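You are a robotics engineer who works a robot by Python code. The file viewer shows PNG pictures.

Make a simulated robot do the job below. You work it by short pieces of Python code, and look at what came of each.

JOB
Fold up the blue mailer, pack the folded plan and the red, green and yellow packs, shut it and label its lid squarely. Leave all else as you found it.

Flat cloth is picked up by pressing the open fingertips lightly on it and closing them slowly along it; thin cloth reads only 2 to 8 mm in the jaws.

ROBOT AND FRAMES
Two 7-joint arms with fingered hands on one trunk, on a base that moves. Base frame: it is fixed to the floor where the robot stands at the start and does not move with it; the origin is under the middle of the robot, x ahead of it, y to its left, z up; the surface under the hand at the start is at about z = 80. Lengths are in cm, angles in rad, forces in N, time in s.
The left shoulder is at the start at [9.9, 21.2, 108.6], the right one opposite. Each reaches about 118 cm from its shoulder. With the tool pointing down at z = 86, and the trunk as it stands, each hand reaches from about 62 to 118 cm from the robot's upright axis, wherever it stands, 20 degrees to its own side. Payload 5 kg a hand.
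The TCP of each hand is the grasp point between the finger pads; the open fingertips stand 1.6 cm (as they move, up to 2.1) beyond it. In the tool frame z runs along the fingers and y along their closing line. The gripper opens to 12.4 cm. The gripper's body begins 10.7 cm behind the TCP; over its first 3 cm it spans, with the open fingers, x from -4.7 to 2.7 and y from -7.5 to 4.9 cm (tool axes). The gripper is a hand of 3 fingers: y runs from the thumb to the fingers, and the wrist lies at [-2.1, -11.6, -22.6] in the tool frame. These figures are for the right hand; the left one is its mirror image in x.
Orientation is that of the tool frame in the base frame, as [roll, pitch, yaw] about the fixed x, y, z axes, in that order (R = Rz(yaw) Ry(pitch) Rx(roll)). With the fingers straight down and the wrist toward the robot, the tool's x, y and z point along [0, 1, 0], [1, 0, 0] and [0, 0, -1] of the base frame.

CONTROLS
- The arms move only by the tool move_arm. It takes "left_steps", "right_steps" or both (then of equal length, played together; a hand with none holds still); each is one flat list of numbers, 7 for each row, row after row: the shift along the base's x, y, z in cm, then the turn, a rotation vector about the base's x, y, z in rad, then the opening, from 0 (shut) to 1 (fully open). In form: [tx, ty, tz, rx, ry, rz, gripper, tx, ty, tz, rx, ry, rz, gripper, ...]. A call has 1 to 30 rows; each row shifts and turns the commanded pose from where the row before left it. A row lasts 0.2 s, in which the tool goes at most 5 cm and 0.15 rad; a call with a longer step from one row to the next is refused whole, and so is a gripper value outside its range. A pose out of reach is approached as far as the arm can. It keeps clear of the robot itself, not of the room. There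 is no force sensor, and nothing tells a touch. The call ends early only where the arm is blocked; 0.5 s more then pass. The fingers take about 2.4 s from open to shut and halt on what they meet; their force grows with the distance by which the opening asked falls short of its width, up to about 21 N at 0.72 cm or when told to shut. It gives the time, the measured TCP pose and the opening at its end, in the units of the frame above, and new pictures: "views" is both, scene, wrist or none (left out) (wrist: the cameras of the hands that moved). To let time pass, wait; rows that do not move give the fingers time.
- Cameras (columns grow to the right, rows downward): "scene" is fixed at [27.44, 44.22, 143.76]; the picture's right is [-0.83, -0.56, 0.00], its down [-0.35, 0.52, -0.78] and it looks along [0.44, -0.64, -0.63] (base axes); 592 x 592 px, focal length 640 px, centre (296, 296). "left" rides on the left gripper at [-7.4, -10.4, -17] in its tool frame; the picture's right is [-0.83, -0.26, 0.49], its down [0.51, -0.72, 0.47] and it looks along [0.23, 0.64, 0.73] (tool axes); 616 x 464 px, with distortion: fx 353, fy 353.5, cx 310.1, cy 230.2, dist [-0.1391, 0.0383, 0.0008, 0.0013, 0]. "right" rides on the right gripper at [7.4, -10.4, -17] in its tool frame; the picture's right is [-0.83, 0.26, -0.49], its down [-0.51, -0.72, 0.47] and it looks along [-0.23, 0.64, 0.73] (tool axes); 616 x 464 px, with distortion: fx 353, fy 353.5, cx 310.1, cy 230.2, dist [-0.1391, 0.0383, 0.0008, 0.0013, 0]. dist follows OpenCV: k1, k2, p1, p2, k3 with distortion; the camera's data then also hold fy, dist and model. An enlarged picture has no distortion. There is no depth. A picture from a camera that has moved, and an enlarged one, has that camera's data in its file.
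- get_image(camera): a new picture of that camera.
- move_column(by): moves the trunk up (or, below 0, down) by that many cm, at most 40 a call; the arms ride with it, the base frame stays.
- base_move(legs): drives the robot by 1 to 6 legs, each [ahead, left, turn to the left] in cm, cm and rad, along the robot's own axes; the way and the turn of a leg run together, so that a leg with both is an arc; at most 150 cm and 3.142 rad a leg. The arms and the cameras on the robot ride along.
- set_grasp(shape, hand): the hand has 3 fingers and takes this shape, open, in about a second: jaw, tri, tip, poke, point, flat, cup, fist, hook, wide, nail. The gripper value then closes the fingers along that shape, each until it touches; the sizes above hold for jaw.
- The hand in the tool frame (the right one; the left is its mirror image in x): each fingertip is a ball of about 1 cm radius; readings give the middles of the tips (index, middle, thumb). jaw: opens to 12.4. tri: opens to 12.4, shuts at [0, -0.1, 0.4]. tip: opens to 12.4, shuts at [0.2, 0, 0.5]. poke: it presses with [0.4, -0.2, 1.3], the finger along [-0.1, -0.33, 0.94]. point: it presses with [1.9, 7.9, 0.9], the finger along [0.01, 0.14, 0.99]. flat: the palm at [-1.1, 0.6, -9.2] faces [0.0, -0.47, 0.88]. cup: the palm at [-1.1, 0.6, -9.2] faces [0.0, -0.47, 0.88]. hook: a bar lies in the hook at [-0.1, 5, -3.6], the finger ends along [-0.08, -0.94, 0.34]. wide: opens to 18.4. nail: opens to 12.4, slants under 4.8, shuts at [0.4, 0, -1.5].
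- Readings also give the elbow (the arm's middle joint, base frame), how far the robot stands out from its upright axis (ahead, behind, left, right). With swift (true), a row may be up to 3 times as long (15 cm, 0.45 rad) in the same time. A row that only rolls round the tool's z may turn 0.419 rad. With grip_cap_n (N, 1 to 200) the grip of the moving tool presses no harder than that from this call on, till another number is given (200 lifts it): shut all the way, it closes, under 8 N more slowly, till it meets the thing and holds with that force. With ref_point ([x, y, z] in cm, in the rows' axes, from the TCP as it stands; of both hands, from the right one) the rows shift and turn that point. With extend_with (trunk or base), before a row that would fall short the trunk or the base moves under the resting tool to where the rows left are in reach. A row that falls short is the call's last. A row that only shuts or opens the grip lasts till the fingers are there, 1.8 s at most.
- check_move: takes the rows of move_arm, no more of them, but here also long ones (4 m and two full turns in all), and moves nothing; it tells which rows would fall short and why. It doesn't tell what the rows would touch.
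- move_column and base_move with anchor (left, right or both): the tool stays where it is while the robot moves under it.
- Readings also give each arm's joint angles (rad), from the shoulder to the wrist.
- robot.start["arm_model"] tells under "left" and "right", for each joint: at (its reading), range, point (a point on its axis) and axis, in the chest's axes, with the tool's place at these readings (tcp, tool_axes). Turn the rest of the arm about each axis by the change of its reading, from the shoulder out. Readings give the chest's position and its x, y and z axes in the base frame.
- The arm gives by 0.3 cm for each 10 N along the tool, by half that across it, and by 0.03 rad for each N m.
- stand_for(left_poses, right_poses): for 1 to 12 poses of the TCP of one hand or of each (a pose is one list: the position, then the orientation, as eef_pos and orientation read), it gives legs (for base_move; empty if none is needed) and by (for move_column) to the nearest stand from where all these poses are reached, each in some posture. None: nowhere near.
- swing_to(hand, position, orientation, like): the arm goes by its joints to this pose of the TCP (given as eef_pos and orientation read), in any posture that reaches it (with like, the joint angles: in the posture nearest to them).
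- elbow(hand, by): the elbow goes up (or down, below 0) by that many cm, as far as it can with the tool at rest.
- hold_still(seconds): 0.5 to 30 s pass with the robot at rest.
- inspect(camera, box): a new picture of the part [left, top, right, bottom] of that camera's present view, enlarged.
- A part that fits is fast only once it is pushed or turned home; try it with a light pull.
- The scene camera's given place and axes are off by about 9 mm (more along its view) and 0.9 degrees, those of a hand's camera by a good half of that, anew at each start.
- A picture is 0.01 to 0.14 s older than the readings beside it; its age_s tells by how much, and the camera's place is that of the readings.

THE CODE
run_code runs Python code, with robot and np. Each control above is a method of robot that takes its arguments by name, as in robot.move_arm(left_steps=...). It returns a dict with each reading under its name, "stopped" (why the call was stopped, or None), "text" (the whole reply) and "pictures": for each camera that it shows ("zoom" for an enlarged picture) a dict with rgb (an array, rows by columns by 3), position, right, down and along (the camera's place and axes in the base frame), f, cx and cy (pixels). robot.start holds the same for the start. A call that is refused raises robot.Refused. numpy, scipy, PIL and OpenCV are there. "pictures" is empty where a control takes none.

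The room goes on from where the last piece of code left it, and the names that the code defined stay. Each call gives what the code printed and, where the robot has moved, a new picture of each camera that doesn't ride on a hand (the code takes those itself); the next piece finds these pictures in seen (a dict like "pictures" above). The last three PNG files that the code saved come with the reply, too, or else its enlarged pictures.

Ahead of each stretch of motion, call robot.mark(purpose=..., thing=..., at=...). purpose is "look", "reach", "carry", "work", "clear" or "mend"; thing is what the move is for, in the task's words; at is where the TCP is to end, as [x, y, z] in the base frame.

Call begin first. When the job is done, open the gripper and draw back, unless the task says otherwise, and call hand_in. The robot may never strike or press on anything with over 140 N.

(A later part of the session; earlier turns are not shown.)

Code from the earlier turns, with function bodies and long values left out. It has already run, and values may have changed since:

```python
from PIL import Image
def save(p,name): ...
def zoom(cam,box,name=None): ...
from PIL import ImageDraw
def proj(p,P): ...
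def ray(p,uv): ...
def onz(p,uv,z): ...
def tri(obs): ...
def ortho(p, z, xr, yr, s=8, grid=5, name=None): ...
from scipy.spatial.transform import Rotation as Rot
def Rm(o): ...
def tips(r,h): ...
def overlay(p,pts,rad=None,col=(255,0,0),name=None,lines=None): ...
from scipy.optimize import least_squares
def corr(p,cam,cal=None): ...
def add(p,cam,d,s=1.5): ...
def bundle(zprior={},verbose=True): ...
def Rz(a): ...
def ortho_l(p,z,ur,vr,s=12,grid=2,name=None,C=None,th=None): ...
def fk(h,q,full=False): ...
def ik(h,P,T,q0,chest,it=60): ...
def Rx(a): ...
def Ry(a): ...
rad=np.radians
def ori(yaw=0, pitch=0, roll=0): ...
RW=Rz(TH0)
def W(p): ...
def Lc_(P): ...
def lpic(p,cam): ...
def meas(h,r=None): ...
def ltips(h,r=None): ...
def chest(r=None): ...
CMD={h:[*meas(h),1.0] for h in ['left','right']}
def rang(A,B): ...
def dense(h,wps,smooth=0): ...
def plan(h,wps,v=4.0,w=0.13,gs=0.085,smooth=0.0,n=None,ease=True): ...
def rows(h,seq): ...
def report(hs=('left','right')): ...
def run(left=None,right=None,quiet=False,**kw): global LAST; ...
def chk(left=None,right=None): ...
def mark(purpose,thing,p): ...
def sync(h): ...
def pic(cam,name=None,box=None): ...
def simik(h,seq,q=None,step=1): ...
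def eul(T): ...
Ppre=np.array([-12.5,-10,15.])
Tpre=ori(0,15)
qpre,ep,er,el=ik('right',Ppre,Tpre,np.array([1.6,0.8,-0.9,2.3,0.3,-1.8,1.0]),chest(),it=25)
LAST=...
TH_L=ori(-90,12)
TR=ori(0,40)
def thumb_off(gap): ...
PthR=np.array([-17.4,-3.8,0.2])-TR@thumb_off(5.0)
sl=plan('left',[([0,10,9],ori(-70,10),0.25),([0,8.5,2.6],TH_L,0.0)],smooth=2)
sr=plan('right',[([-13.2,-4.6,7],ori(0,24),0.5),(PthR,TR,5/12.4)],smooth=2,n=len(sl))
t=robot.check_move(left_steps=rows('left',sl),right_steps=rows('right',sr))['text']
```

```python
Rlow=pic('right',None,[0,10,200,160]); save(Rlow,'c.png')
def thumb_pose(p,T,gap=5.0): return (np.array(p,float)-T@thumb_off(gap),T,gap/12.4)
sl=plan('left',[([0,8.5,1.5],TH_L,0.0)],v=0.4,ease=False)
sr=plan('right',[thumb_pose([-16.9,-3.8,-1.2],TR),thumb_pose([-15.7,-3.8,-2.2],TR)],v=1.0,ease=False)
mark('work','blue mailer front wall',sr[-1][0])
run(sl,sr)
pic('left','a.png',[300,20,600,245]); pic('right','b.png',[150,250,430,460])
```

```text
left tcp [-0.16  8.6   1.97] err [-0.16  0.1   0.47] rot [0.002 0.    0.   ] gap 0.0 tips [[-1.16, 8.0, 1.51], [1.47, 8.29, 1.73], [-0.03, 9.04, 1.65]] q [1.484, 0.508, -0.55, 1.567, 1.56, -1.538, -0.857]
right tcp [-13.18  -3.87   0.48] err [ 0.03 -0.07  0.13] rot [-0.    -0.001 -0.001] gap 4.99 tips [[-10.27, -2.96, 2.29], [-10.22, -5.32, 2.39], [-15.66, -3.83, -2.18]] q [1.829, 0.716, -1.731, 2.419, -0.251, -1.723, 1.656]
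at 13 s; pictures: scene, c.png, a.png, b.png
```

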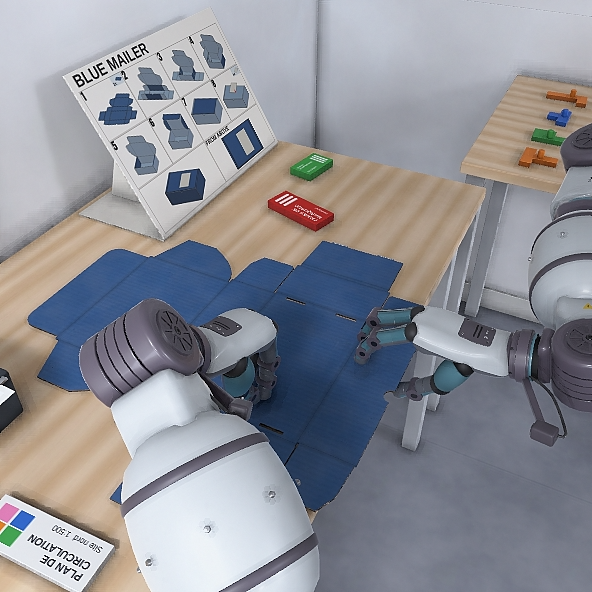

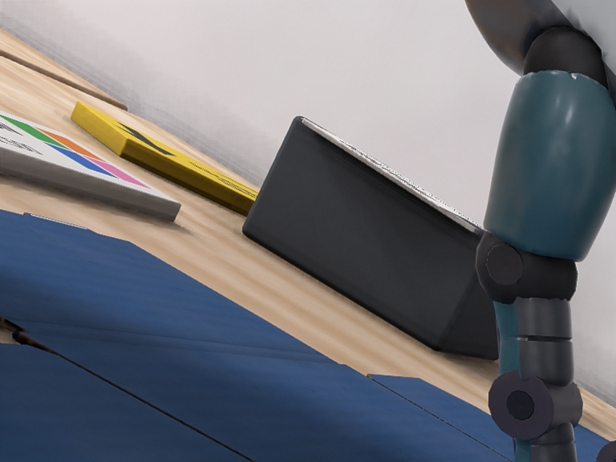

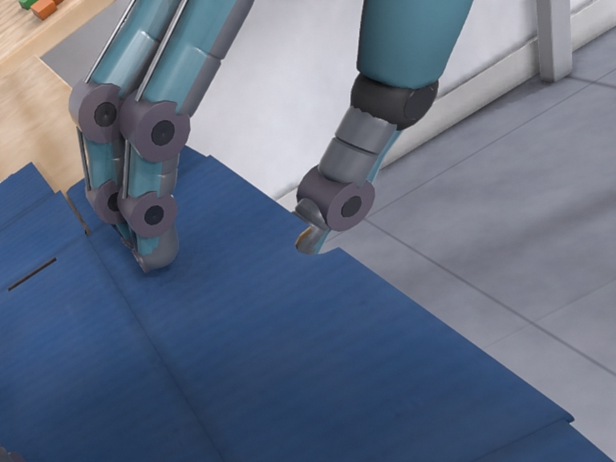

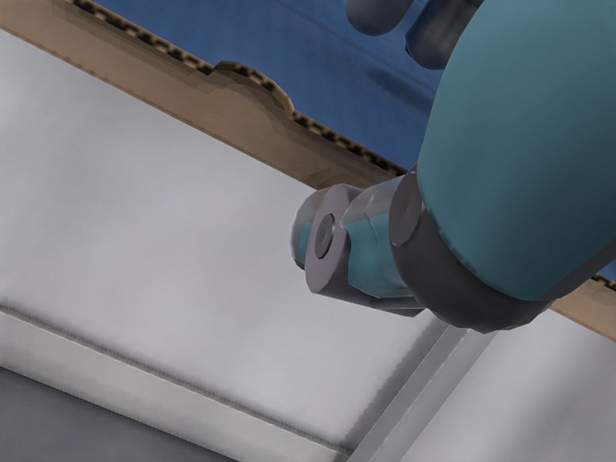

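```python
def fw(phi,rho=6.0,off=1.3,v=-3.8):
    a=rad(phi); return np.array([-8-rho*np.cos(a)-off*np.sin(a),v,0.3+rho*np.sin(a)-off*np.cos(a)])
wp=[thumb_pose([-15.7,-3.8,0],TR),thumb_pose([-15.3,-3.8,1.7],TR),thumb_pose(fw(35,6.5),TR)]+[thumb_pose(fw(a),ori(0,40-(a-50)/6)) for a in (50,65,80,95,112)]
sr=plan('right',wp,v=1.6,smooth=0.5)
mark('work','blue mailer front wall',sr[-1][0])
run(None,sr); report(['left'])
Pl=pic('left','a.png'); Pr=pic('right','b.png')
```

```text
right tcp [-4.07 -3.75  8.49] err [-0.02  0.05  0.08] rot [-0.002 -0.002  0.004] gap 4.9 tips [[-0.89, -2.82, 9.75], [-0.81, -5.18, 9.85], [-6.88, -3.61, 6.59]] q [2.005, 0.719, -1.51, 2.265, 0.248, -1.553, 1.517]
left tcp [-0.12  8.55  1.92] err [-0.12  0.05  0.42] rot [-0.    -0.002  0.001] gap 0.0 tips [[-1.12, 7.95, 1.46], [1.41, 8.07, 1.67], [0.01, 8.94, 1.57]] q [1.485, 0.508, -0.55, 1.567, 1.56, -1.538, -0.855]
at 16 s; pictures: scene, a.png, b.png
```

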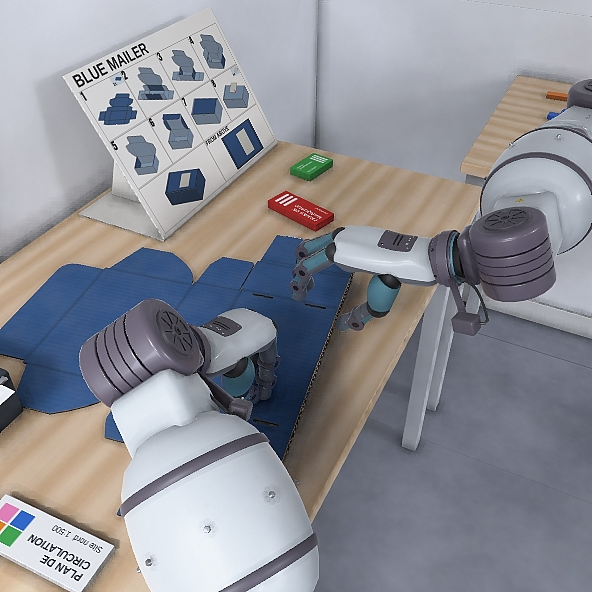

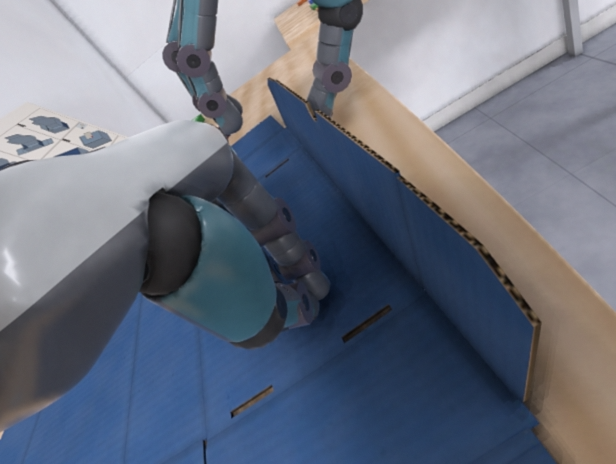

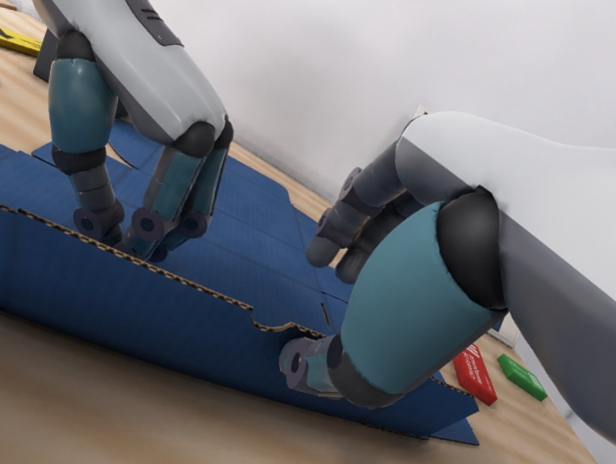

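```python
TB=0.3
# panel: parent, hinge point (u,v), axis (so that + folds up), polygon
PAN={'base':(None,None,None,[(-8,-12.25),(8,-12.25),(8,12.25),(-8,12.25)]),
'F':('base',(-8,0),(0,1,0),[(-8,-12.1),(-15.73,-12.1),(-15.73,12.1),(-8,12.1)]),
'B':('base',(8,0),(0,-1,0),[(8,-12.1),(15.9,-12.1),(15.9,12.1),(8,12.1)]),
'lid':('B',(15.9,0),(0,-1,0),[(15.9,-11.25),(31.4,-11.25),(31.4,11.25),(15.9,11.25)]),
'T':('lid',(31.35,0),(0,-1,0),[(31.35,-10.8),(36.8,-10.8),(38.1,-10.2),(38.7,-8.8),(38.7,8.8),(38.1,10.2),(36.8,10.8),(31.35,10.8)])}
for S,s in (('L',1),('R',-1)):
    m=lambda pts:[(a,s*b) for a,b in pts]
    PAN['eF'+S]=('F',(0,s*11.95),(s,0,0),m([(-8.3,11.95),(-8.4,19.3),(-8.7,19.6),(-13.95,19.6),(-15.17,17.05),(-15.5,11.95)]))
    PAN['eB'+S]=('B',(0,s*11.95),(s,0,0),m([(8.3,11.95),(8.4,19.3),(8.7,19.6),(14.0,19.6),(15.17,17.05),(15.5,11.95)]))
    PAN['d'+S]=('lid',(0,s*11.1),(s,0,0),m([(16.2,11.1),(16.8,13),(18.2,15),(20.2,16.8),(22.65,18.17),(28.2,18.17),(30.7,11.1)]))
    PAN['o'+S]=('base',(0,s*12.25),(s,0,0),m([(-8.08,12.25),(-8.08,20.1),(8.08,20.1),(8.08,12.25)]))
    PAN['s'+S]=('o'+S,(0,s*20.1),(s,0,0),m([(-7.7,20.1),(-7.7,20.75),(7.7,20.75),(7.7,20.1)]))
    PAN['i'+S]=('s'+S,(0,s*20.75),(s,0,0),m([(-7.65,20.75),(-7.35,28.52),(-5.7,28.52),(-5.5,28.85),(-2.9,28.85),(-2.7,28.52),(2.7,28.52),(2.9,28.85),(5.5,28.85),(5.7,28.52),(7.35,28.52),(7.65,20.75)]))
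BOX={k:0.0 for k in PAN if k!='base'}; BOX.update(u=0.,v=0.,th=0.,z=0.,rx=0.,ry=0.)
def ptf(name,B=None):
    B=B or BOX
    if name=='base': return Rz(rad(B['th']))@Rx(rad(B['rx']))@Ry(rad(B['ry'])),np.array([B['u'],B['v'],B['z']])
    par,hp,ax,_=PAN[name]; R,t=ptf(par,B); h=np.array([*hp,-TB/2]); Rr=Rot.from_rotvec(np.array(ax)*rad(B[name])).as_matrix()
    return R@Rr,R@(h-Rr@h)+t
def bp(name,u,v,n=0,B=None):
    R,t=ptf(name,B); return R@np.array([u,v,n],float)+t
def drawbox(p,name=None,B=None,pts=(),only=None):
    I=Image.fromarray(p['rgb'].copy()); D=ImageDraw.Draw(I)
    for k,(_,_,_,poly) in PAN.items():
        if only and k not in only: continue
        P=np.array([bp(k,*q,0,B) for q in poly+poly[:1]])
        for a,b in zip(P[:-1],P[1:]):
            Q=np.linspace(a,b,8)
            if ((Q-p['position'])@p['along']).min()>3: D.line([tuple(x) for x in proj(p,Q)],fill=(255,255,0))
    for P in pts:
        uv=proj(p,P); rr=p['f']/((np.array(P)-p['position'])@p['along']); D.ellipse([uv[0]-rr,uv[1]-rr,uv[0]+rr,uv[1]+rr],outline=(255,0,0))
    if name: I.save(name)
    return I
def fitbox(obs,free,upd=True):
    # obs: (pic,panel,u,v,n,(px,py))
    def f(x):
        B=dict(BOX); B.update(zip(free,x))
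        return np.r_[np.concatenate([(proj(p,bp(k,u,v,n,B))-uv) for p,k,u,v,n,uv in obs]),(x-x0)*0.003]
    x0=np.array([BOX[k] for k in free]); s=least_squares(f,x0,loss='soft_l1',f_scale=3)
    print({k:round(float(x),2) for k,x in zip(free,s.x)},'res',np.round(s.fun[:-len(free)].reshape(-1,2),0).tolist())
    if upd: BOX.update(zip(free,map(float,s.x)))
Z1=pic('scene','a.png',[0,215,380,595-3]); Z2=pic('left','b.png',[200,60,600,464]);
```

```text
at 16 s; pictures: a.png, b.png
```

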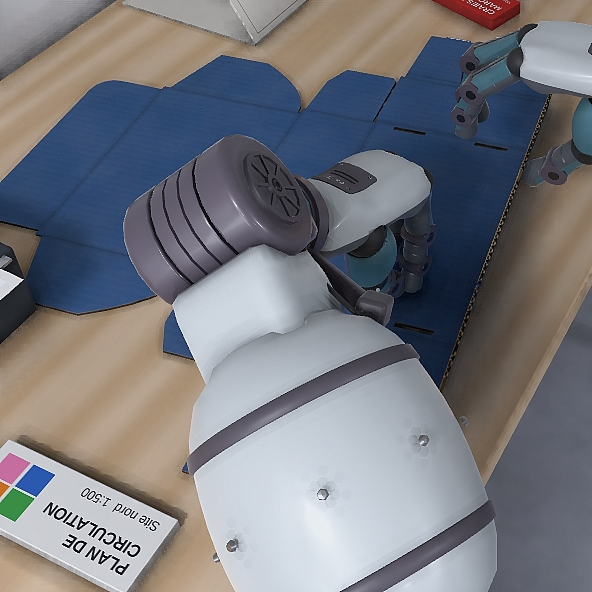

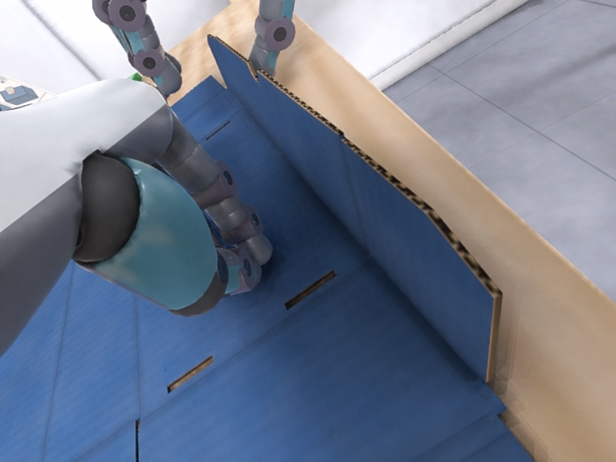

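```python
BOX['F']=90; BOX['th']=12
obs=[(Z1,'dR',28.2,-18.17,0,(221,55)),(Z1,'dR',22.65,-18.17,0,(267,63)),(Z1,'lid',31.4,-11.25,0,(163,87)),(Z1,'eBR',14.0,-19.6,0,(348,70)),(Z1,'iR',7.35,-28.52,0,(432,36)),(Z1,'dL',22.65,18.17,0,(78,313)),(Z1,'eBL',14.0,19.6,0,(163,350)),(Z1,'base',8.1,-12.2,0,(375,121)),
(Z2,'base',8.08,12.22,0,(137,420)),(Z2,'oL',-8.08,20.3,0,(505,408)),(Z2,'base',-5.8,11.47,0,(331,271)),(Z2,'base',5.83,11.5,0,(166,386)),(Z2,'F',-15.73,12.1,0,(340,136)),(Z2,'eFL',-13.95,19.6,0,(493,296)),(Z2,'eFL',-8.7,19.6,0,(486,381))]
fitbox(obs,['u','v','th','z','F','eFL'])
drawbox(Z1,'a.png'); drawbox(Z2,'b.png'); drawbox(Pr,'c.png',pts=ltips('left'))
```

```text
{'u': 3.13, 'v': 0.25, 'th': 10.37, 'z': 0.09, 'F': 77.39, 'eFL': -0.68} res [[-0.0, -1.0], [0.0, -0.0], [0.0, -2.0], [-1.0, -1.0], [-1.0, -2.0], [-1.0, -1.0], [0.0, 0.0], [-1.0, -1.0], [1.0, -0.0], [-1.0, -3.0], [-0.0, -2.0], [1.0, -0.0], [0.0, 1.0], [2.0, 3.0], [-0.0, 1.0]]
at 16 s; pictures: a.png, b.png, c.png
```

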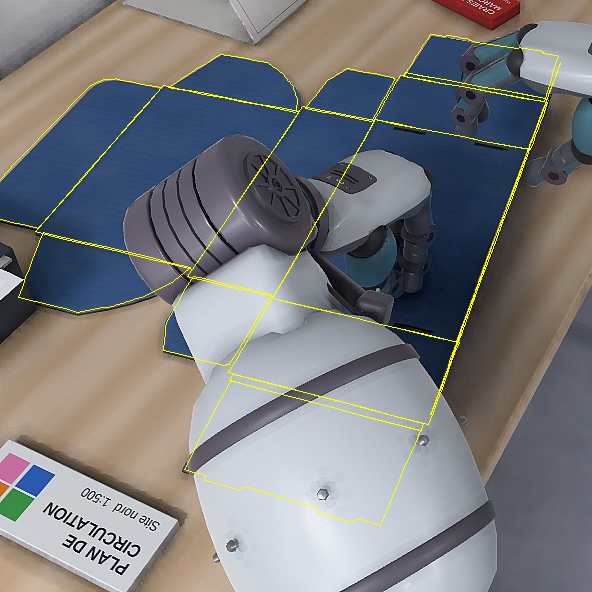

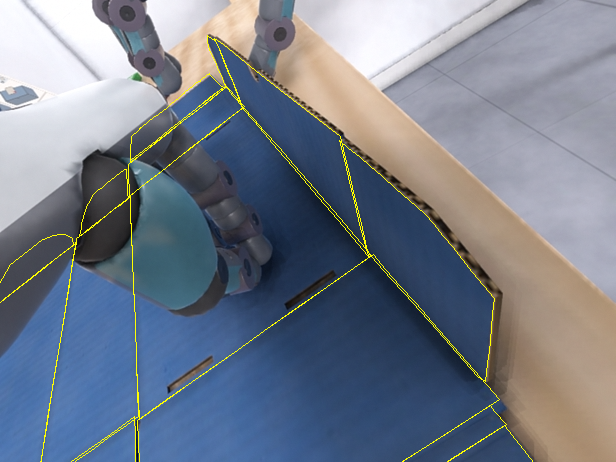

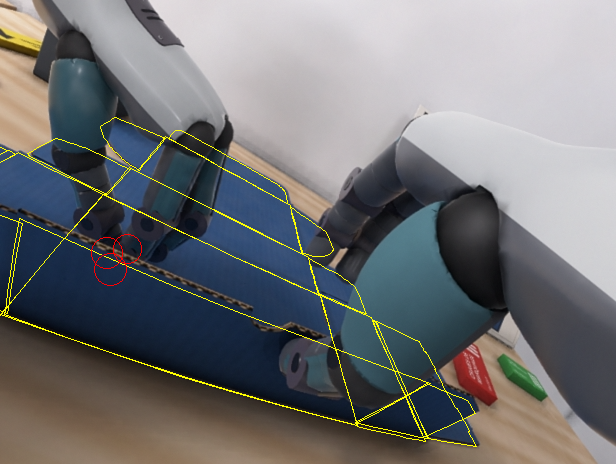

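```python
def BF(p): return bp('base',*p)
def BR(): return ptf('base')[0]
th=ltips('right')[2]; print('thumb in box frame',(th-BF([0,0,0]))@BR())
sl=plan('left',[([0,8.5,1.3],TH_L,0.0)],v=0.4,ease=False)
T2=CMD['right'][1]
sr=plan('right',[(None,None,None),thumb_pose(BF(fw(92,6.2,1.3,-2.5)),T2)],v=0.8,ease=False)
sr=[tuple(CMD['right'])]+sr
mark('work','blue mailer front wall',sr[-1][0])
run(sl,sr)
Z1=pic('scene',None,[0,215,380,595-3]); Z2=pic('left',None,[200,60,600,464]);
drawbox(Z1,'a.png'); drawbox(Z2,'b.png')
Z3=pic('left',None,[250,230,370,350]); drawbox(Z3,'c.png',pts=ltips('left'))
```

```text
thumb in box frame [-10.5412382   -1.99855141   6.50502859]
left tcp [-0.18  8.47  1.7 ] err [-0.18 -0.03  0.4 ] rot [-0.    -0.002  0.001] gap 0.0 tips [[-1.18, 7.87, 1.24], [1.35, 7.98, 1.45], [-0.07, 8.83, 1.53]] q [1.485, 0.508, -0.55, 1.567, 1.56, -1.538, -0.857]
right tcp [-2.51 -3.72  8.79] err [-0.07  0.12  0.1 ] rot [-0.002 -0.001  0.006] gap 5.07 tips [[0.67, -2.79, 10.05], [0.75, -5.15, 10.14], [-5.38, -3.61, 6.69]] q [2.005, 0.714, -1.497, 2.231, 0.257, -1.525, 1.499]
at 17 s; pictures: scene, a.png, b.png, c.png
```

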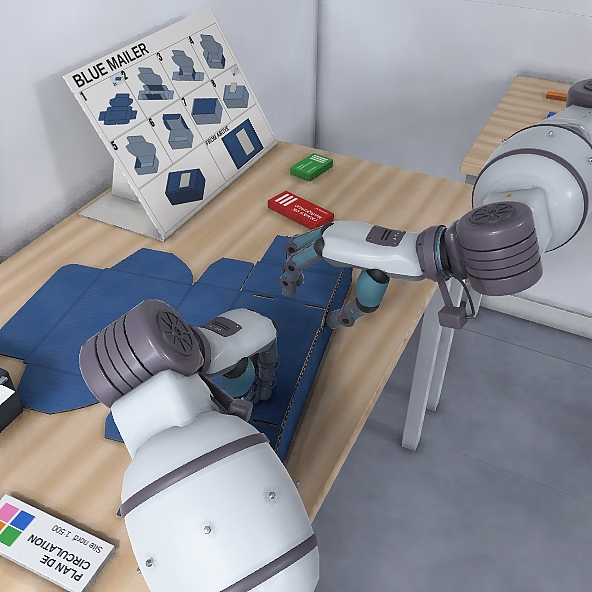

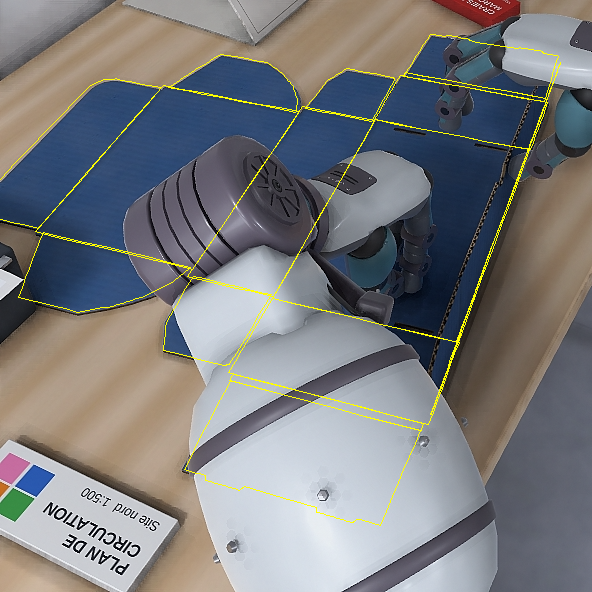

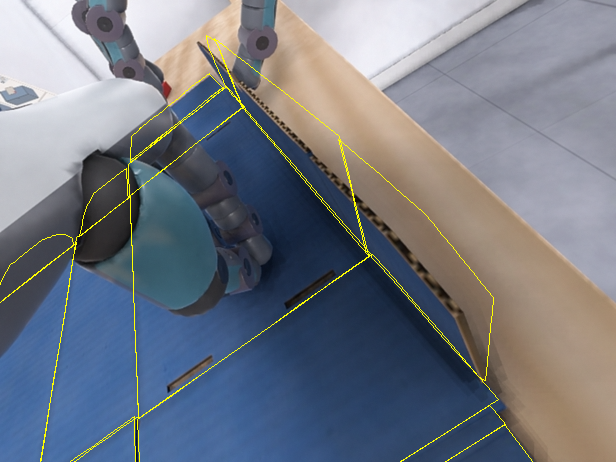

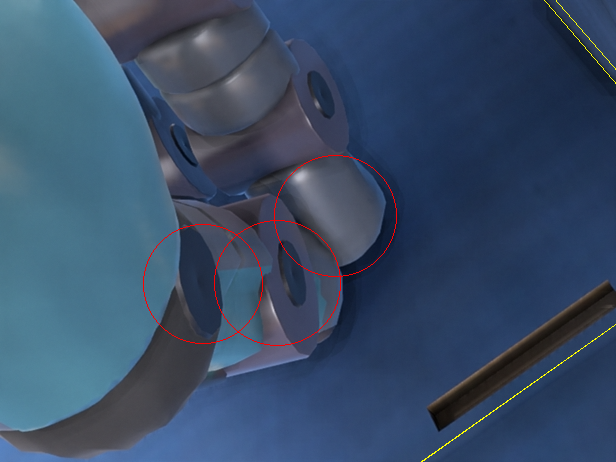

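```python
sr=plan('right',[thumb_pose(BF(fw(102,6.2,1.3,-2.5)),T2),thumb_pose(BF(fw(113,6.2,1.3,-2.5)),T2)],v=0.9,ease=False)
mark('work','blue mailer front wall',sr[-1][0])
run(None,sr)
Z2=pic('left',None,[200,60,600,464]); BOX['F']=112; drawbox(Z2,'a.png')
sr=plan('right',[thumb_pose(BF(fw(100,6.2,1.3,-2.5)),T2),thumb_pose(BF(fw(84,6.2,1.3,-2.5)),T2)],v=1.2,ease=False)
mark('clear','blue mailer front wall',sr[-1][0])
run(None,sr)
Z3=pic('left',None,[200,60,600,464]); BOX['F']=90; drawbox(Z3,'b.png')
```

```text
right tcp [-0.21 -3.39  8.72] err [-0.04  0.04  0.05] rot [-0.002  0.001  0.002] gap 5.09 tips [[2.97, -2.47, 9.97], [3.05, -4.83, 10.07], [-3.22, -3.39, 6.62]] q [2.014, 0.696, -1.499, 2.173, 0.265, -1.489, 1.491]
right tcp [-3.42 -4.    8.5 ] err [-0.14 -0.01  0.02] rot [ 0.    -0.005  0.004] gap 4.83 tips [[-0.25, -3.08, 9.77], [-0.17, -5.44, 9.86], [-6.04, -3.91, 6.48]] q [2.005, 0.723, -1.508, 2.25, 0.248, -1.536, 1.513]
at 19 s; pictures: scene, a.png, b.png
```

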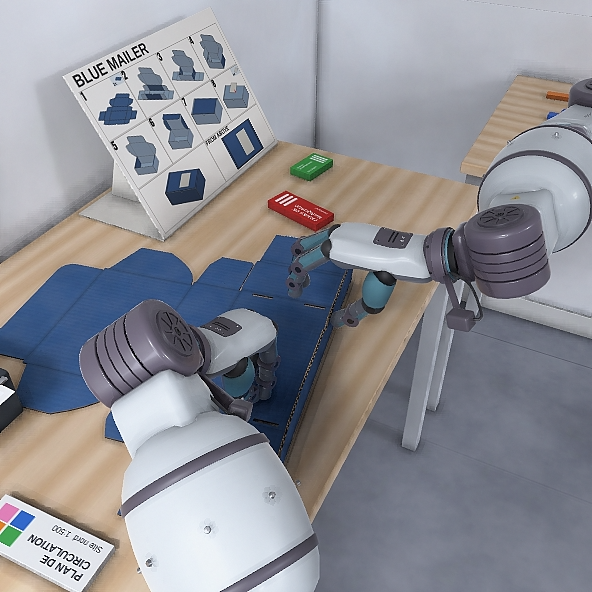

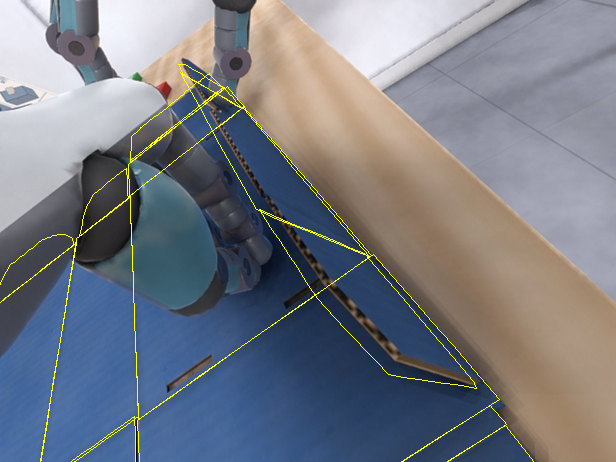

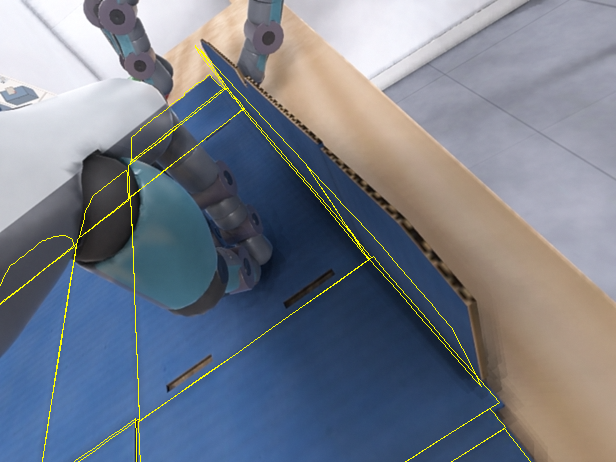

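```python
fitbox([(Z2,'eFL',-13.95,19.6,0,(397,362))],['F'],upd=False)
fitbox([(Z3,'eFL',-13.95,19.6,0,(468,305)),(Z3,'F',-15.73,12.1,0,(321,147))],['F'])
print((ltips('right')[2]-bp('F',-8,0))@ptf('F')[0])
Za_=pic('left','a.png',[300,70,420,160]); Zb_=pic('right','b.png',[220,300,380,420]); Zc_=pic('scene','c.png',[290,270,390,370])
```

```text
{'F': 107.68} res [[2.0, 3.0]]
{'F': 83.94} res [[4.0, 11.0], [1.0, 4.0]]
[-6.6975511  -2.44462155 -1.21864406]
at 19 s; pictures: a.png, b.png, c.png
```

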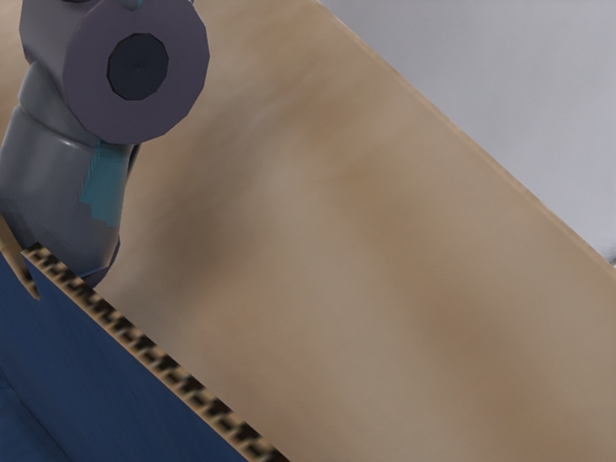

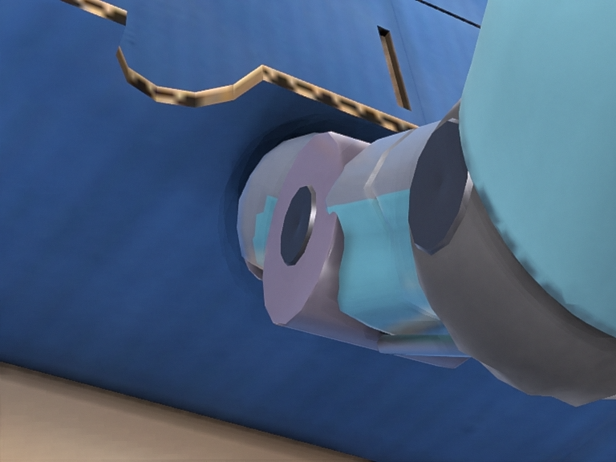

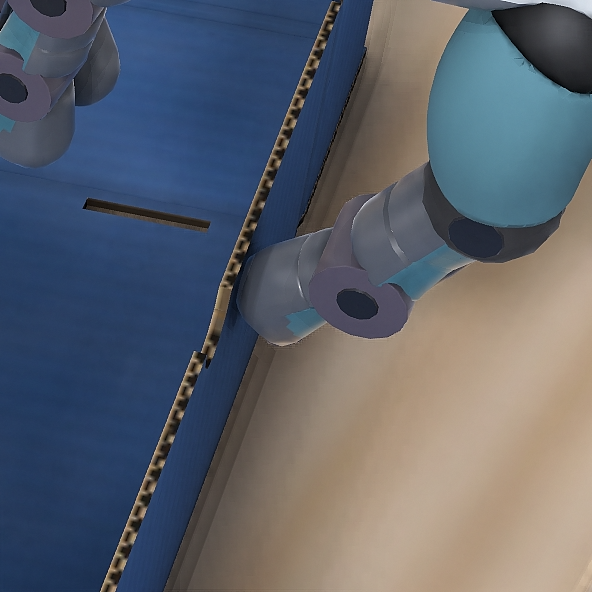

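```python
sr=plan('right',[thumb_pose(BF(fw(72,6.2,1.3,-2.5)),T2),thumb_pose(BF(fw(60,6.2,1.3,-2.5)),T2)],v=1.2,ease=False)
mark('clear','blue mailer front wall',sr[-1][0])
run(None,sr)
Z3=pic('left',None,[200,60,600,464]); BOX['F']=70; drawbox(Z3,'b.png'); Zc_=pic('scene','c.png',[290,270,390,370])
```

```text
right tcp [-5.59 -4.39  7.16] err [-0.06  0.02 -0.01] rot [-0.002 -0.005  0.003] gap 5.03 tips [[-2.42, -3.46, 8.43], [-2.34, -5.82, 8.53], [-8.52, -4.37, 5.02]] q [1.972, 0.737, -1.518, 2.299, 0.211, -1.567, 1.527]
at 21 s; pictures: scene, b.png, c.png
```

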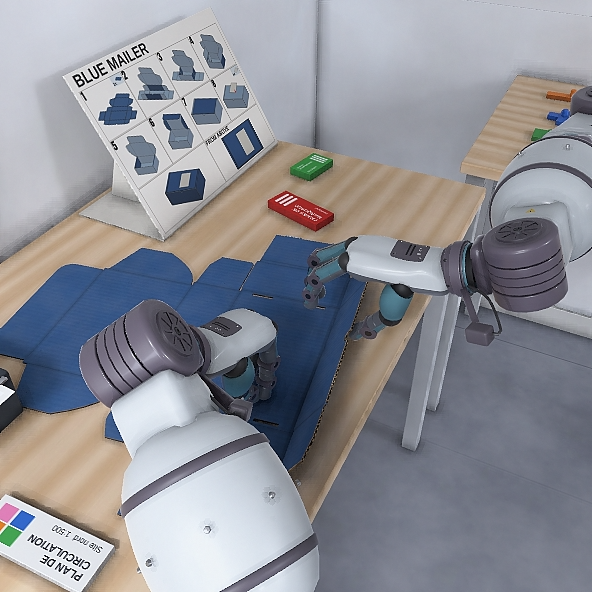

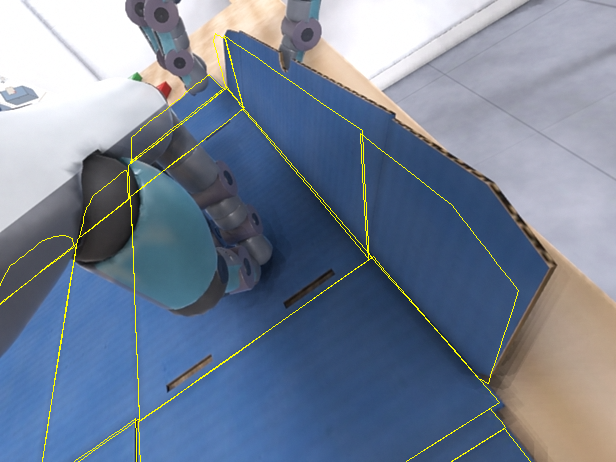

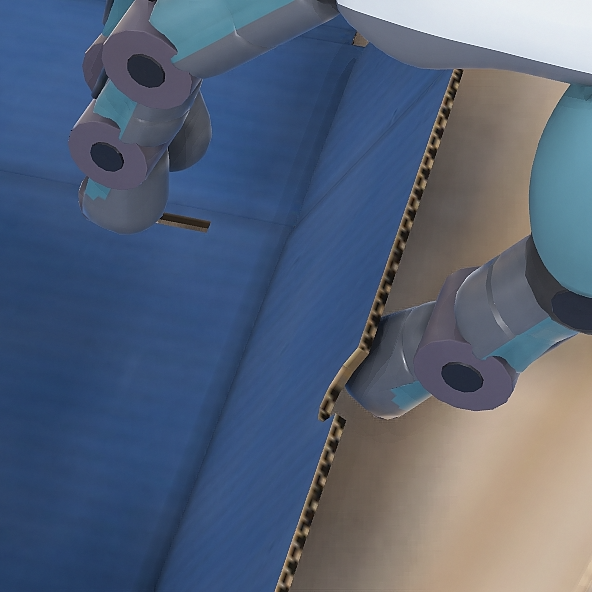

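```python
fitbox([(Z3,'eFL',-13.95,19.6,0,(549,265)),(Z3,'F',-15.73,12.1,0,(390,112))],['F'])
print((ltips('right')[2]-bp('F',-8,0))@ptf('F')[0])
sr=plan('right',[thumb_pose(BF(fw(50,6.6,1.3,-2.5)),T2),thumb_pose(BF(fw(40,7.0,1.4,-2.5)),T2)],v=1.2,ease=False)
mark('clear','blue mailer front wall',sr[-1][0])
run(None,sr)
Z3=pic('left',None,[216,30,616,430]); BOX['F']=50; drawbox(Z3,'b.png'); Zc_=pic('scene','c.png',[310,290,410,390])
```

```text
{'F': 60.1} res [[1.0, 13.0], [1.0, 10.0]]
[-6.54743212 -2.4488705  -1.33346939]
right tcp [-7.49 -4.74  5.97] err [0.04 0.03 0.09] rot [ 0.    -0.005  0.004] gap 5.01 tips [[-4.32, -3.82, 7.24], [-4.24, -6.18, 7.33], [-10.42, -4.72, 3.83]] q [1.955, 0.75, -1.543, 2.34, 0.176, -1.59, 1.552]
at 22 s; pictures: scene, b.png, c.png
```

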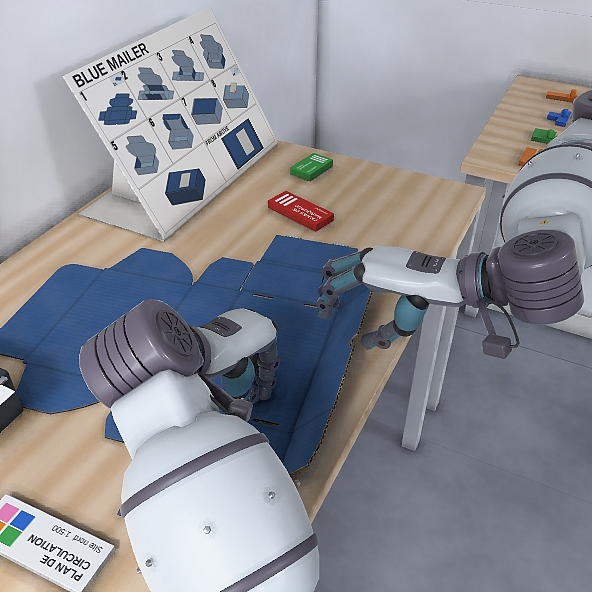

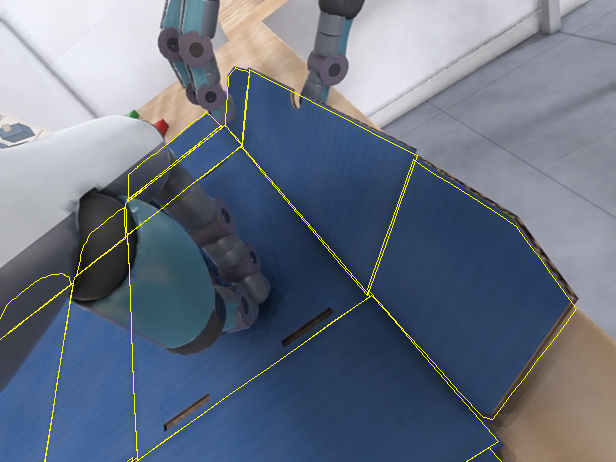

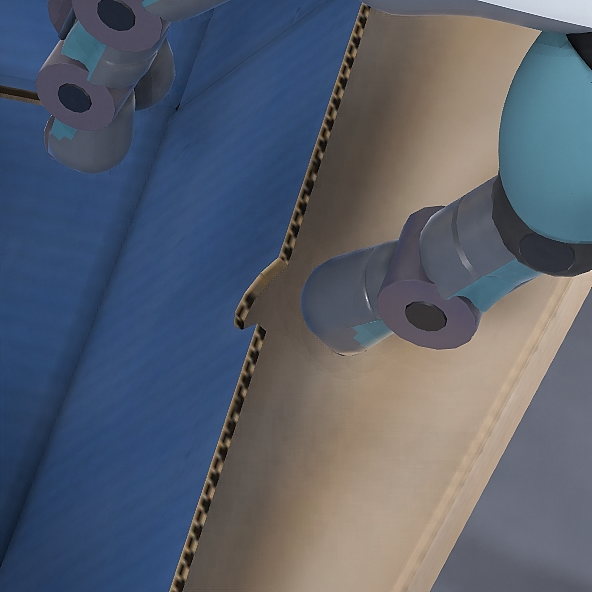

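```python
fitbox([(Z3,'eFL',-13.95,19.6,0,(570,299)),(Z3,'F',-15.73,12.1,0,(416,151))],['F'])
def fkl(h,r=None):
    r=r or LAST; P,T=fk(h,r[h+'_joint angles']); cp,cR=chest(r); return cR@P+cp,cR@T
print('fk left',fkl('left')[0].round(2),'fk right',fkl('right')[0].round(2))
TH_L=ori(-90+BOX['th'],1)
Ph=BF([3,8.2,0]); Ph[2]=0
sl=plan('left',[([0.5,8.6,3.6],ori(-88,9),0.1),(Ph+[0,0,3.2],TH_L,0.95),(Ph+[0,0,2.2],TH_L,1.0)],v=2.0,gs=0.1,smooth=0.7)
sl+= [sl[-1]]*2+[(Ph+[0,0,z],TH_L,1.0) for z in (1.8,1.45,1.2)]
mark('reach','blue mailer base',sl[-1][0])
run(sl,None); print('fk left',fkl('left')[0].round(2))
Z2=pic('left',None); drawbox(Z2,'a.png',pts=ltips('left')); Zr=pic('right',None,[0,0,400,300]); drawbox(Zr,'b.png',pts=ltips('left'))
```

```text
{'F': 51.17} res [[4.0, 11.0], [-2.0, 5.0]]
fk left [-0.11  8.4   1.87] fk right [-7.45 -4.81  5.92]
left tcp [4.38 8.97 1.67] err [-0.22  0.11  0.47] rot [-0.009 -0.003 -0.002] gap 11.49 tips [[4.83, 1.85, 1.49], [7.11, 2.24, 1.37], [2.89, 16.42, 1.36]] q [1.587, 0.478, -0.642, 1.496, 1.37, -1.541, -0.695]
fk left [4.38 8.88 1.61]
at 27 s; pictures: scene, a.png, b.png
```

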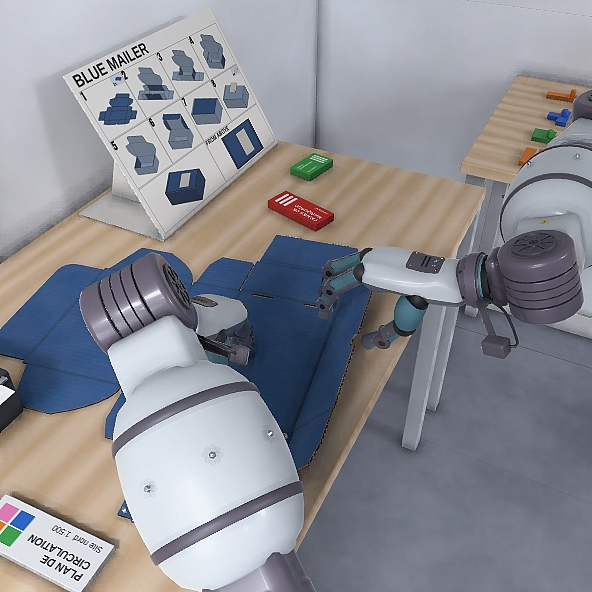

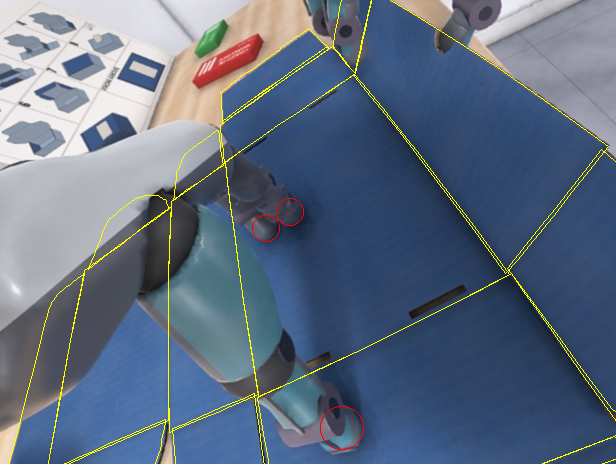

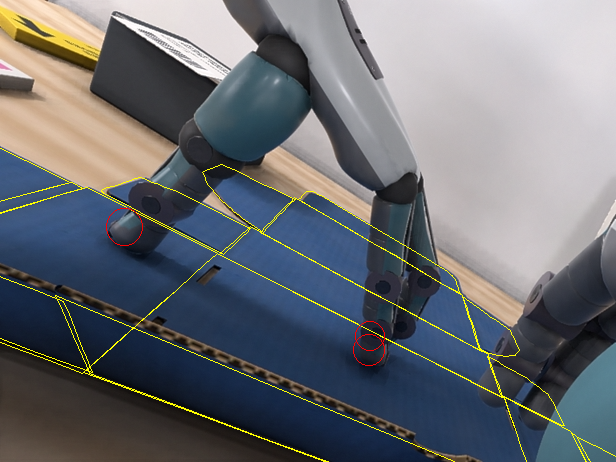

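```python
Pn=np.array([2.6,8.2,1.25]); TH_L=ori(-90,1)
sl=plan('left',[(Pn,TH_L,1.0)],v=0.8,w=0.04,ease=True)
sr=plan('right',[thumb_pose(fw(47,6.5,1.6,-6.5)+[-0.4,0,0],T2)],n=len(sl))
mark('mend','blue mailer',Pn)
run(sl,sr)
BOX.update(u=-0.4,v=0,th=0)
Z2=pic('left',None); drawbox(Z2,'a.png',pts=ltips('left')); Z1=pic('scene',None,[0,215,400,592]); drawbox(Z1,'b.png',pts=ltips('right'))
```

```text
left tcp [2.42 8.3  1.66] err [-0.18  0.1   0.41] rot [-0.01  -0.009  0.006] gap 11.4 tips [[1.64, 1.22, 1.49], [4.12, 1.23, 1.37], [2.31, 15.3, 1.29]] q [1.59, 0.469, -0.649, 1.496, 1.442, -1.604, -0.827]
right tcp [-11.02  -6.37   6.  ] err [ 0.07  0.13 -0.03] rot [-0.002 -0.005  0.003] gap 5.01 tips [[-7.85, -5.44, 7.27], [-7.76, -7.8, 7.37], [-13.95, -6.35, 3.86]] q [1.941, 0.799, -1.546, 2.435, 0.161, -1.634, 1.562]
at 30 s; pictures: scene, a.png, b.png
```

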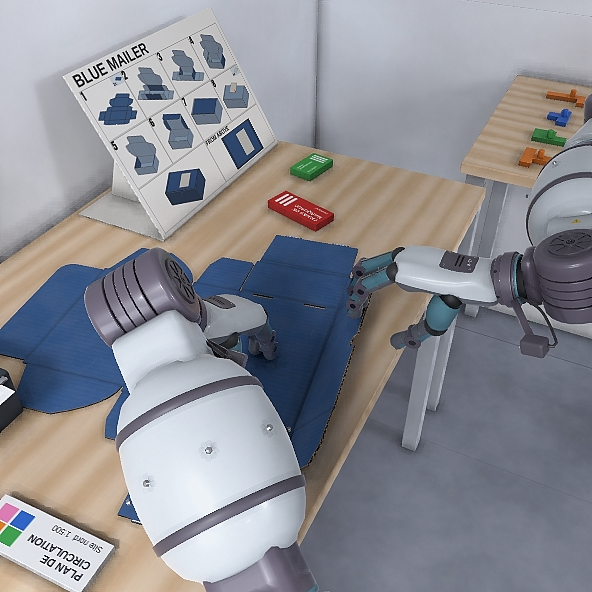

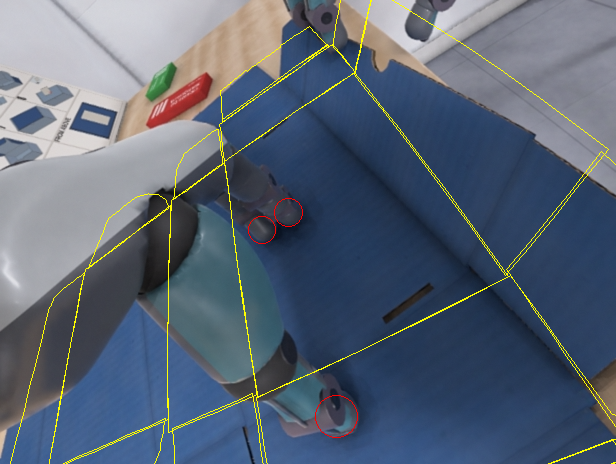

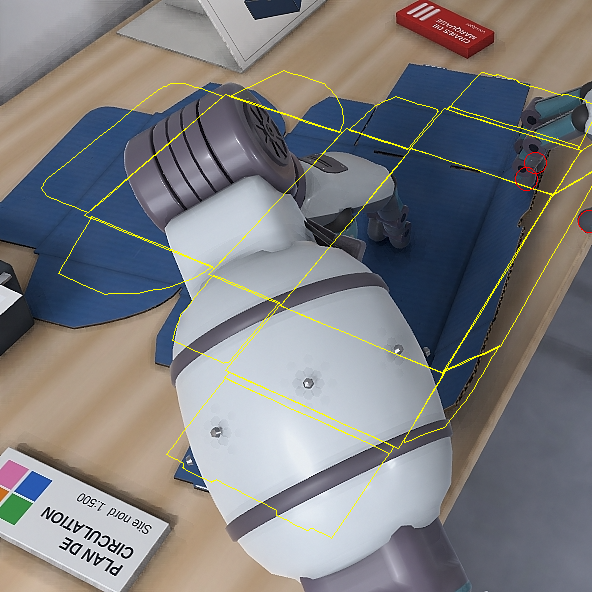

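```python
BOX.update(u=3.13,v=0.25,th=10.37)
sl=plan('left',[([3.5,10,7],TH_L,1.0),([12,33,8],ori(-90,8),1.0)],v=3.5,smooth=1.2)
mark('reach','blue mailer back wall',sl[-1][0])
run(sl,None)
LAST=robot.set_grasp(shape='flat',hand='left'); report(['left']); print(LAST['left_fingertips'])
Z2=pic('left',None); drawbox(Z2,'a.png',pts=ltips('left')); Zr=pic('right',None,[0,0,400,300]); drawbox(Zr,'b.png',pts=ltips('left'))
```

```text
left tcp [11.84 32.98  8.16] err [-0.16 -0.02  0.16] rot [-0.003  0.003  0.003] gap 11.8 tips [[11.04, 25.92, 8.81], [13.39, 25.86, 8.68], [11.85, 40.03, 6.86]] q [1.817, 0.564, -0.529, 0.897, 1.574, -1.819, -1.307]
left tcp [11.83 32.98  8.18] err [-0.17 -0.02  0.18] rot [-0.002  0.003  0.006] gap 0.01 tips [[10.39, 22.08, 12.02], [13.56, 20.83, 11.87], [5.89, 27.35, 14.75]] q [1.817, 0.565, -0.529, 0.901, 1.573, -1.817, -1.306]
[[-1.52, 11.32, -2.26], [1.64, 12.56, -1.94], [-6.0, 6.46, -5.7]]
at 35 s; pictures: scene, a.png, b.png
```

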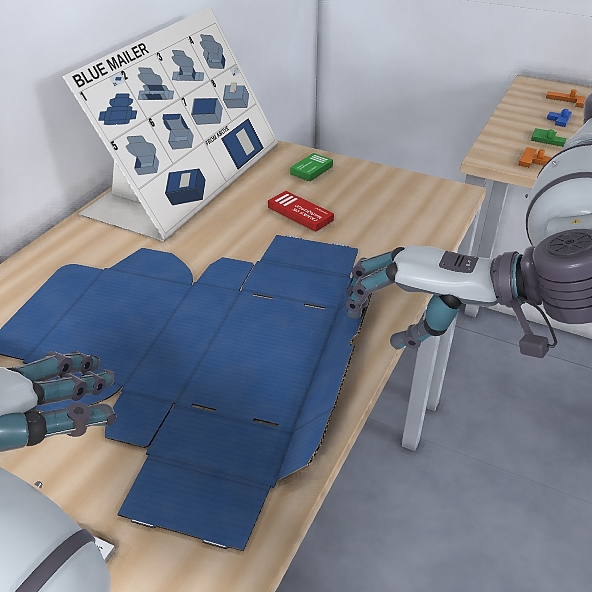

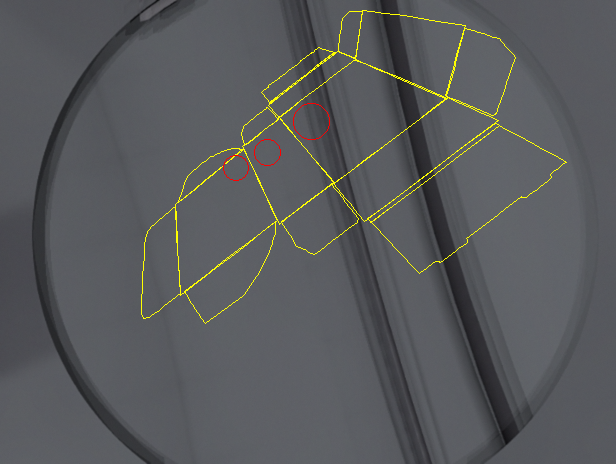

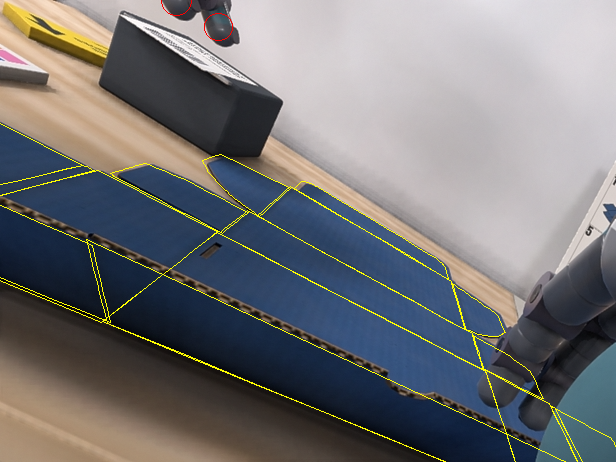

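```python
def fin(phi,rho=6.8,off=1.25,v=-4.0):
    a=rad(phi); return np.array([-8-rho*np.cos(a)+off*np.sin(a),v,0.2+rho*np.sin(a)+off*np.cos(a)])
def fing_pose(p,T,gap): return (np.array(p,float)-T@np.array([-0.35,gap/2+0.95,0.45]),T,gap/12.4)
TRl=ori(BOX['th'],26)
print(Lc_(tips(LAST,'right')), BF(fin(51)))
wp=[fing_pose(BF(fin(55,7.6,1.6,-5.5)),ori(4,28),5.6),fing_pose(BF(fin(51,6.8,1.35,-4.5)),TRl,6.5)]+[fing_pose(BF(fin(a)),TRl,6.5) for a in (40,30,20,10,3)]
sr=plan('right',wp,v=1.0,w=0.06,smooth=0.4); print(len(sr)); chk(None,sr)
```

```text
[[ -7.8078631   -5.47956595   7.24533659]
 [ -7.72621323  -7.83917864   7.33947077]
 [-13.9143055   -6.38219654   3.84839398]] [-7.27322409 -5.72014037  6.35805697]
11
every row is in reach
right fingertips at the last pose, as now bent (base frame): [[53.6, -13.6, 81.6], [54.5, -15.8, 81.6], [47.9, -16.4, 78.6]]
at 35 s; pictures: scene
```

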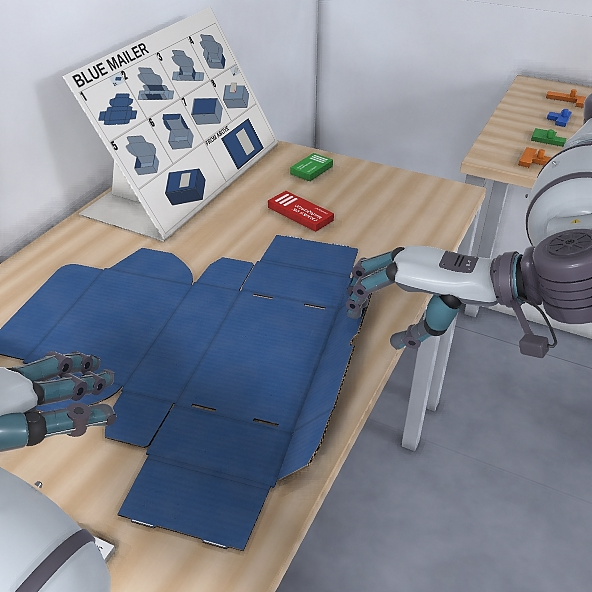

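```python
mark('work','blue mailer front wall',sr[-1][0])
run(None,sr)
Zr=pic('right',None,[0,0,440,330]); save(Zr,'b.png'); Z1=pic('scene','a.png',[0,200,400,592])
```

```text
right tcp [-14.58  -6.71   0.51] err [ 0.02 -0.01  0.05] rot [-0.002 -0.006 -0.002] gap 6.52 tips [[-10.83, -5.1, 1.93], [-10.27, -7.64, 1.93], [-18.28, -7.36, -1.79]] q [1.869, 0.904, -1.613, 2.47, 0.101, -1.403, 1.511]
at 38 s; pictures: scene, b.png, a.png
```

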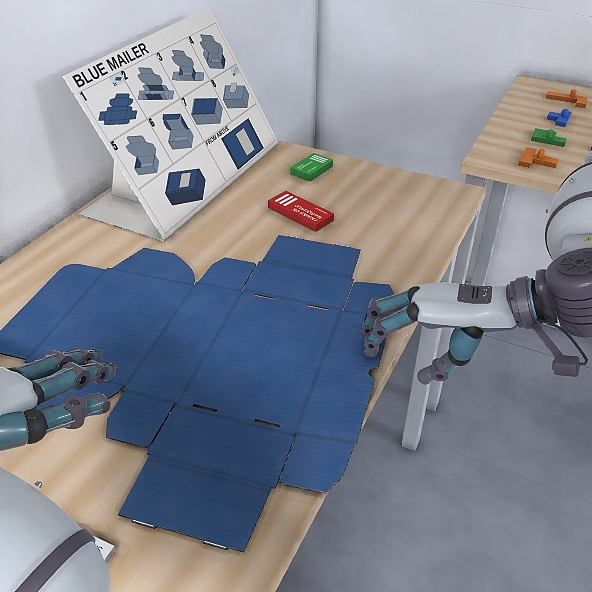

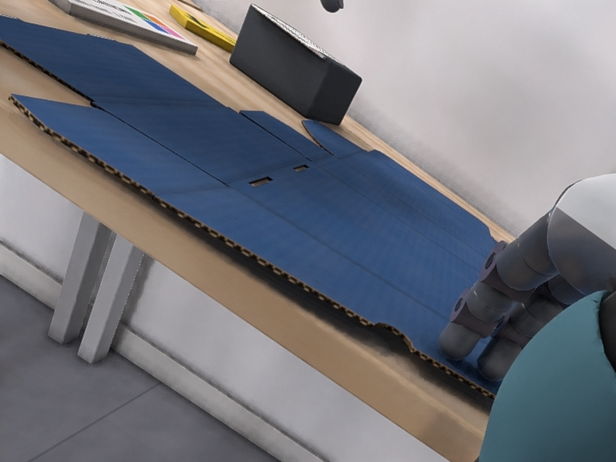

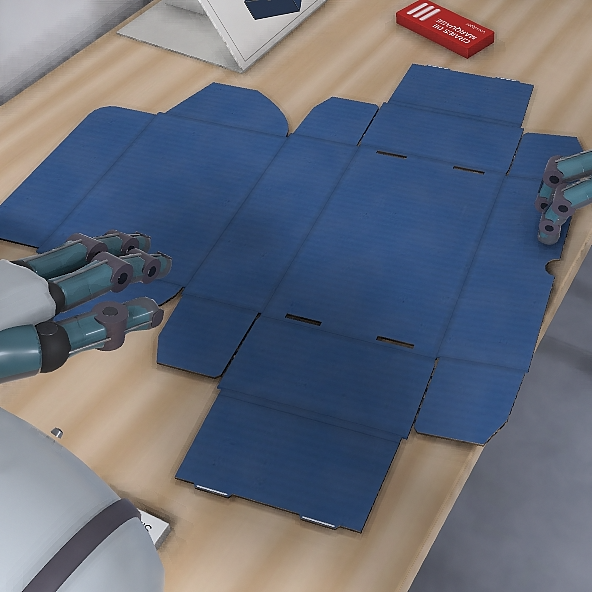

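```python
report(['left']); print(LAST['left_fingertips'])
BOX['F']=4
drawbox(Z1,'a.png')
Zr2=pic('right',None,[130,40,290,160]); drawbox(Zr2,'b.png'); save(Zr2,'c.png')
```

```text
left tcp [11.83 33.    8.17] err [-0.17 -0.    0.17] rot [-0.001  0.002  0.004] gap 11.88 tips [[10.34, 21.75, 12.78], [13.54, 20.44, 12.36], [6.74, 26.92, 14.91]] q [1.815, 0.565, -0.529, 0.899, 1.573, -1.817, -1.307]
[[-1.55, 11.78, -2.99], [1.65, 13.03, -2.39], [-5.13, 6.94, -5.82]]
at 38 s; pictures: a.png, b.png, c.png
```

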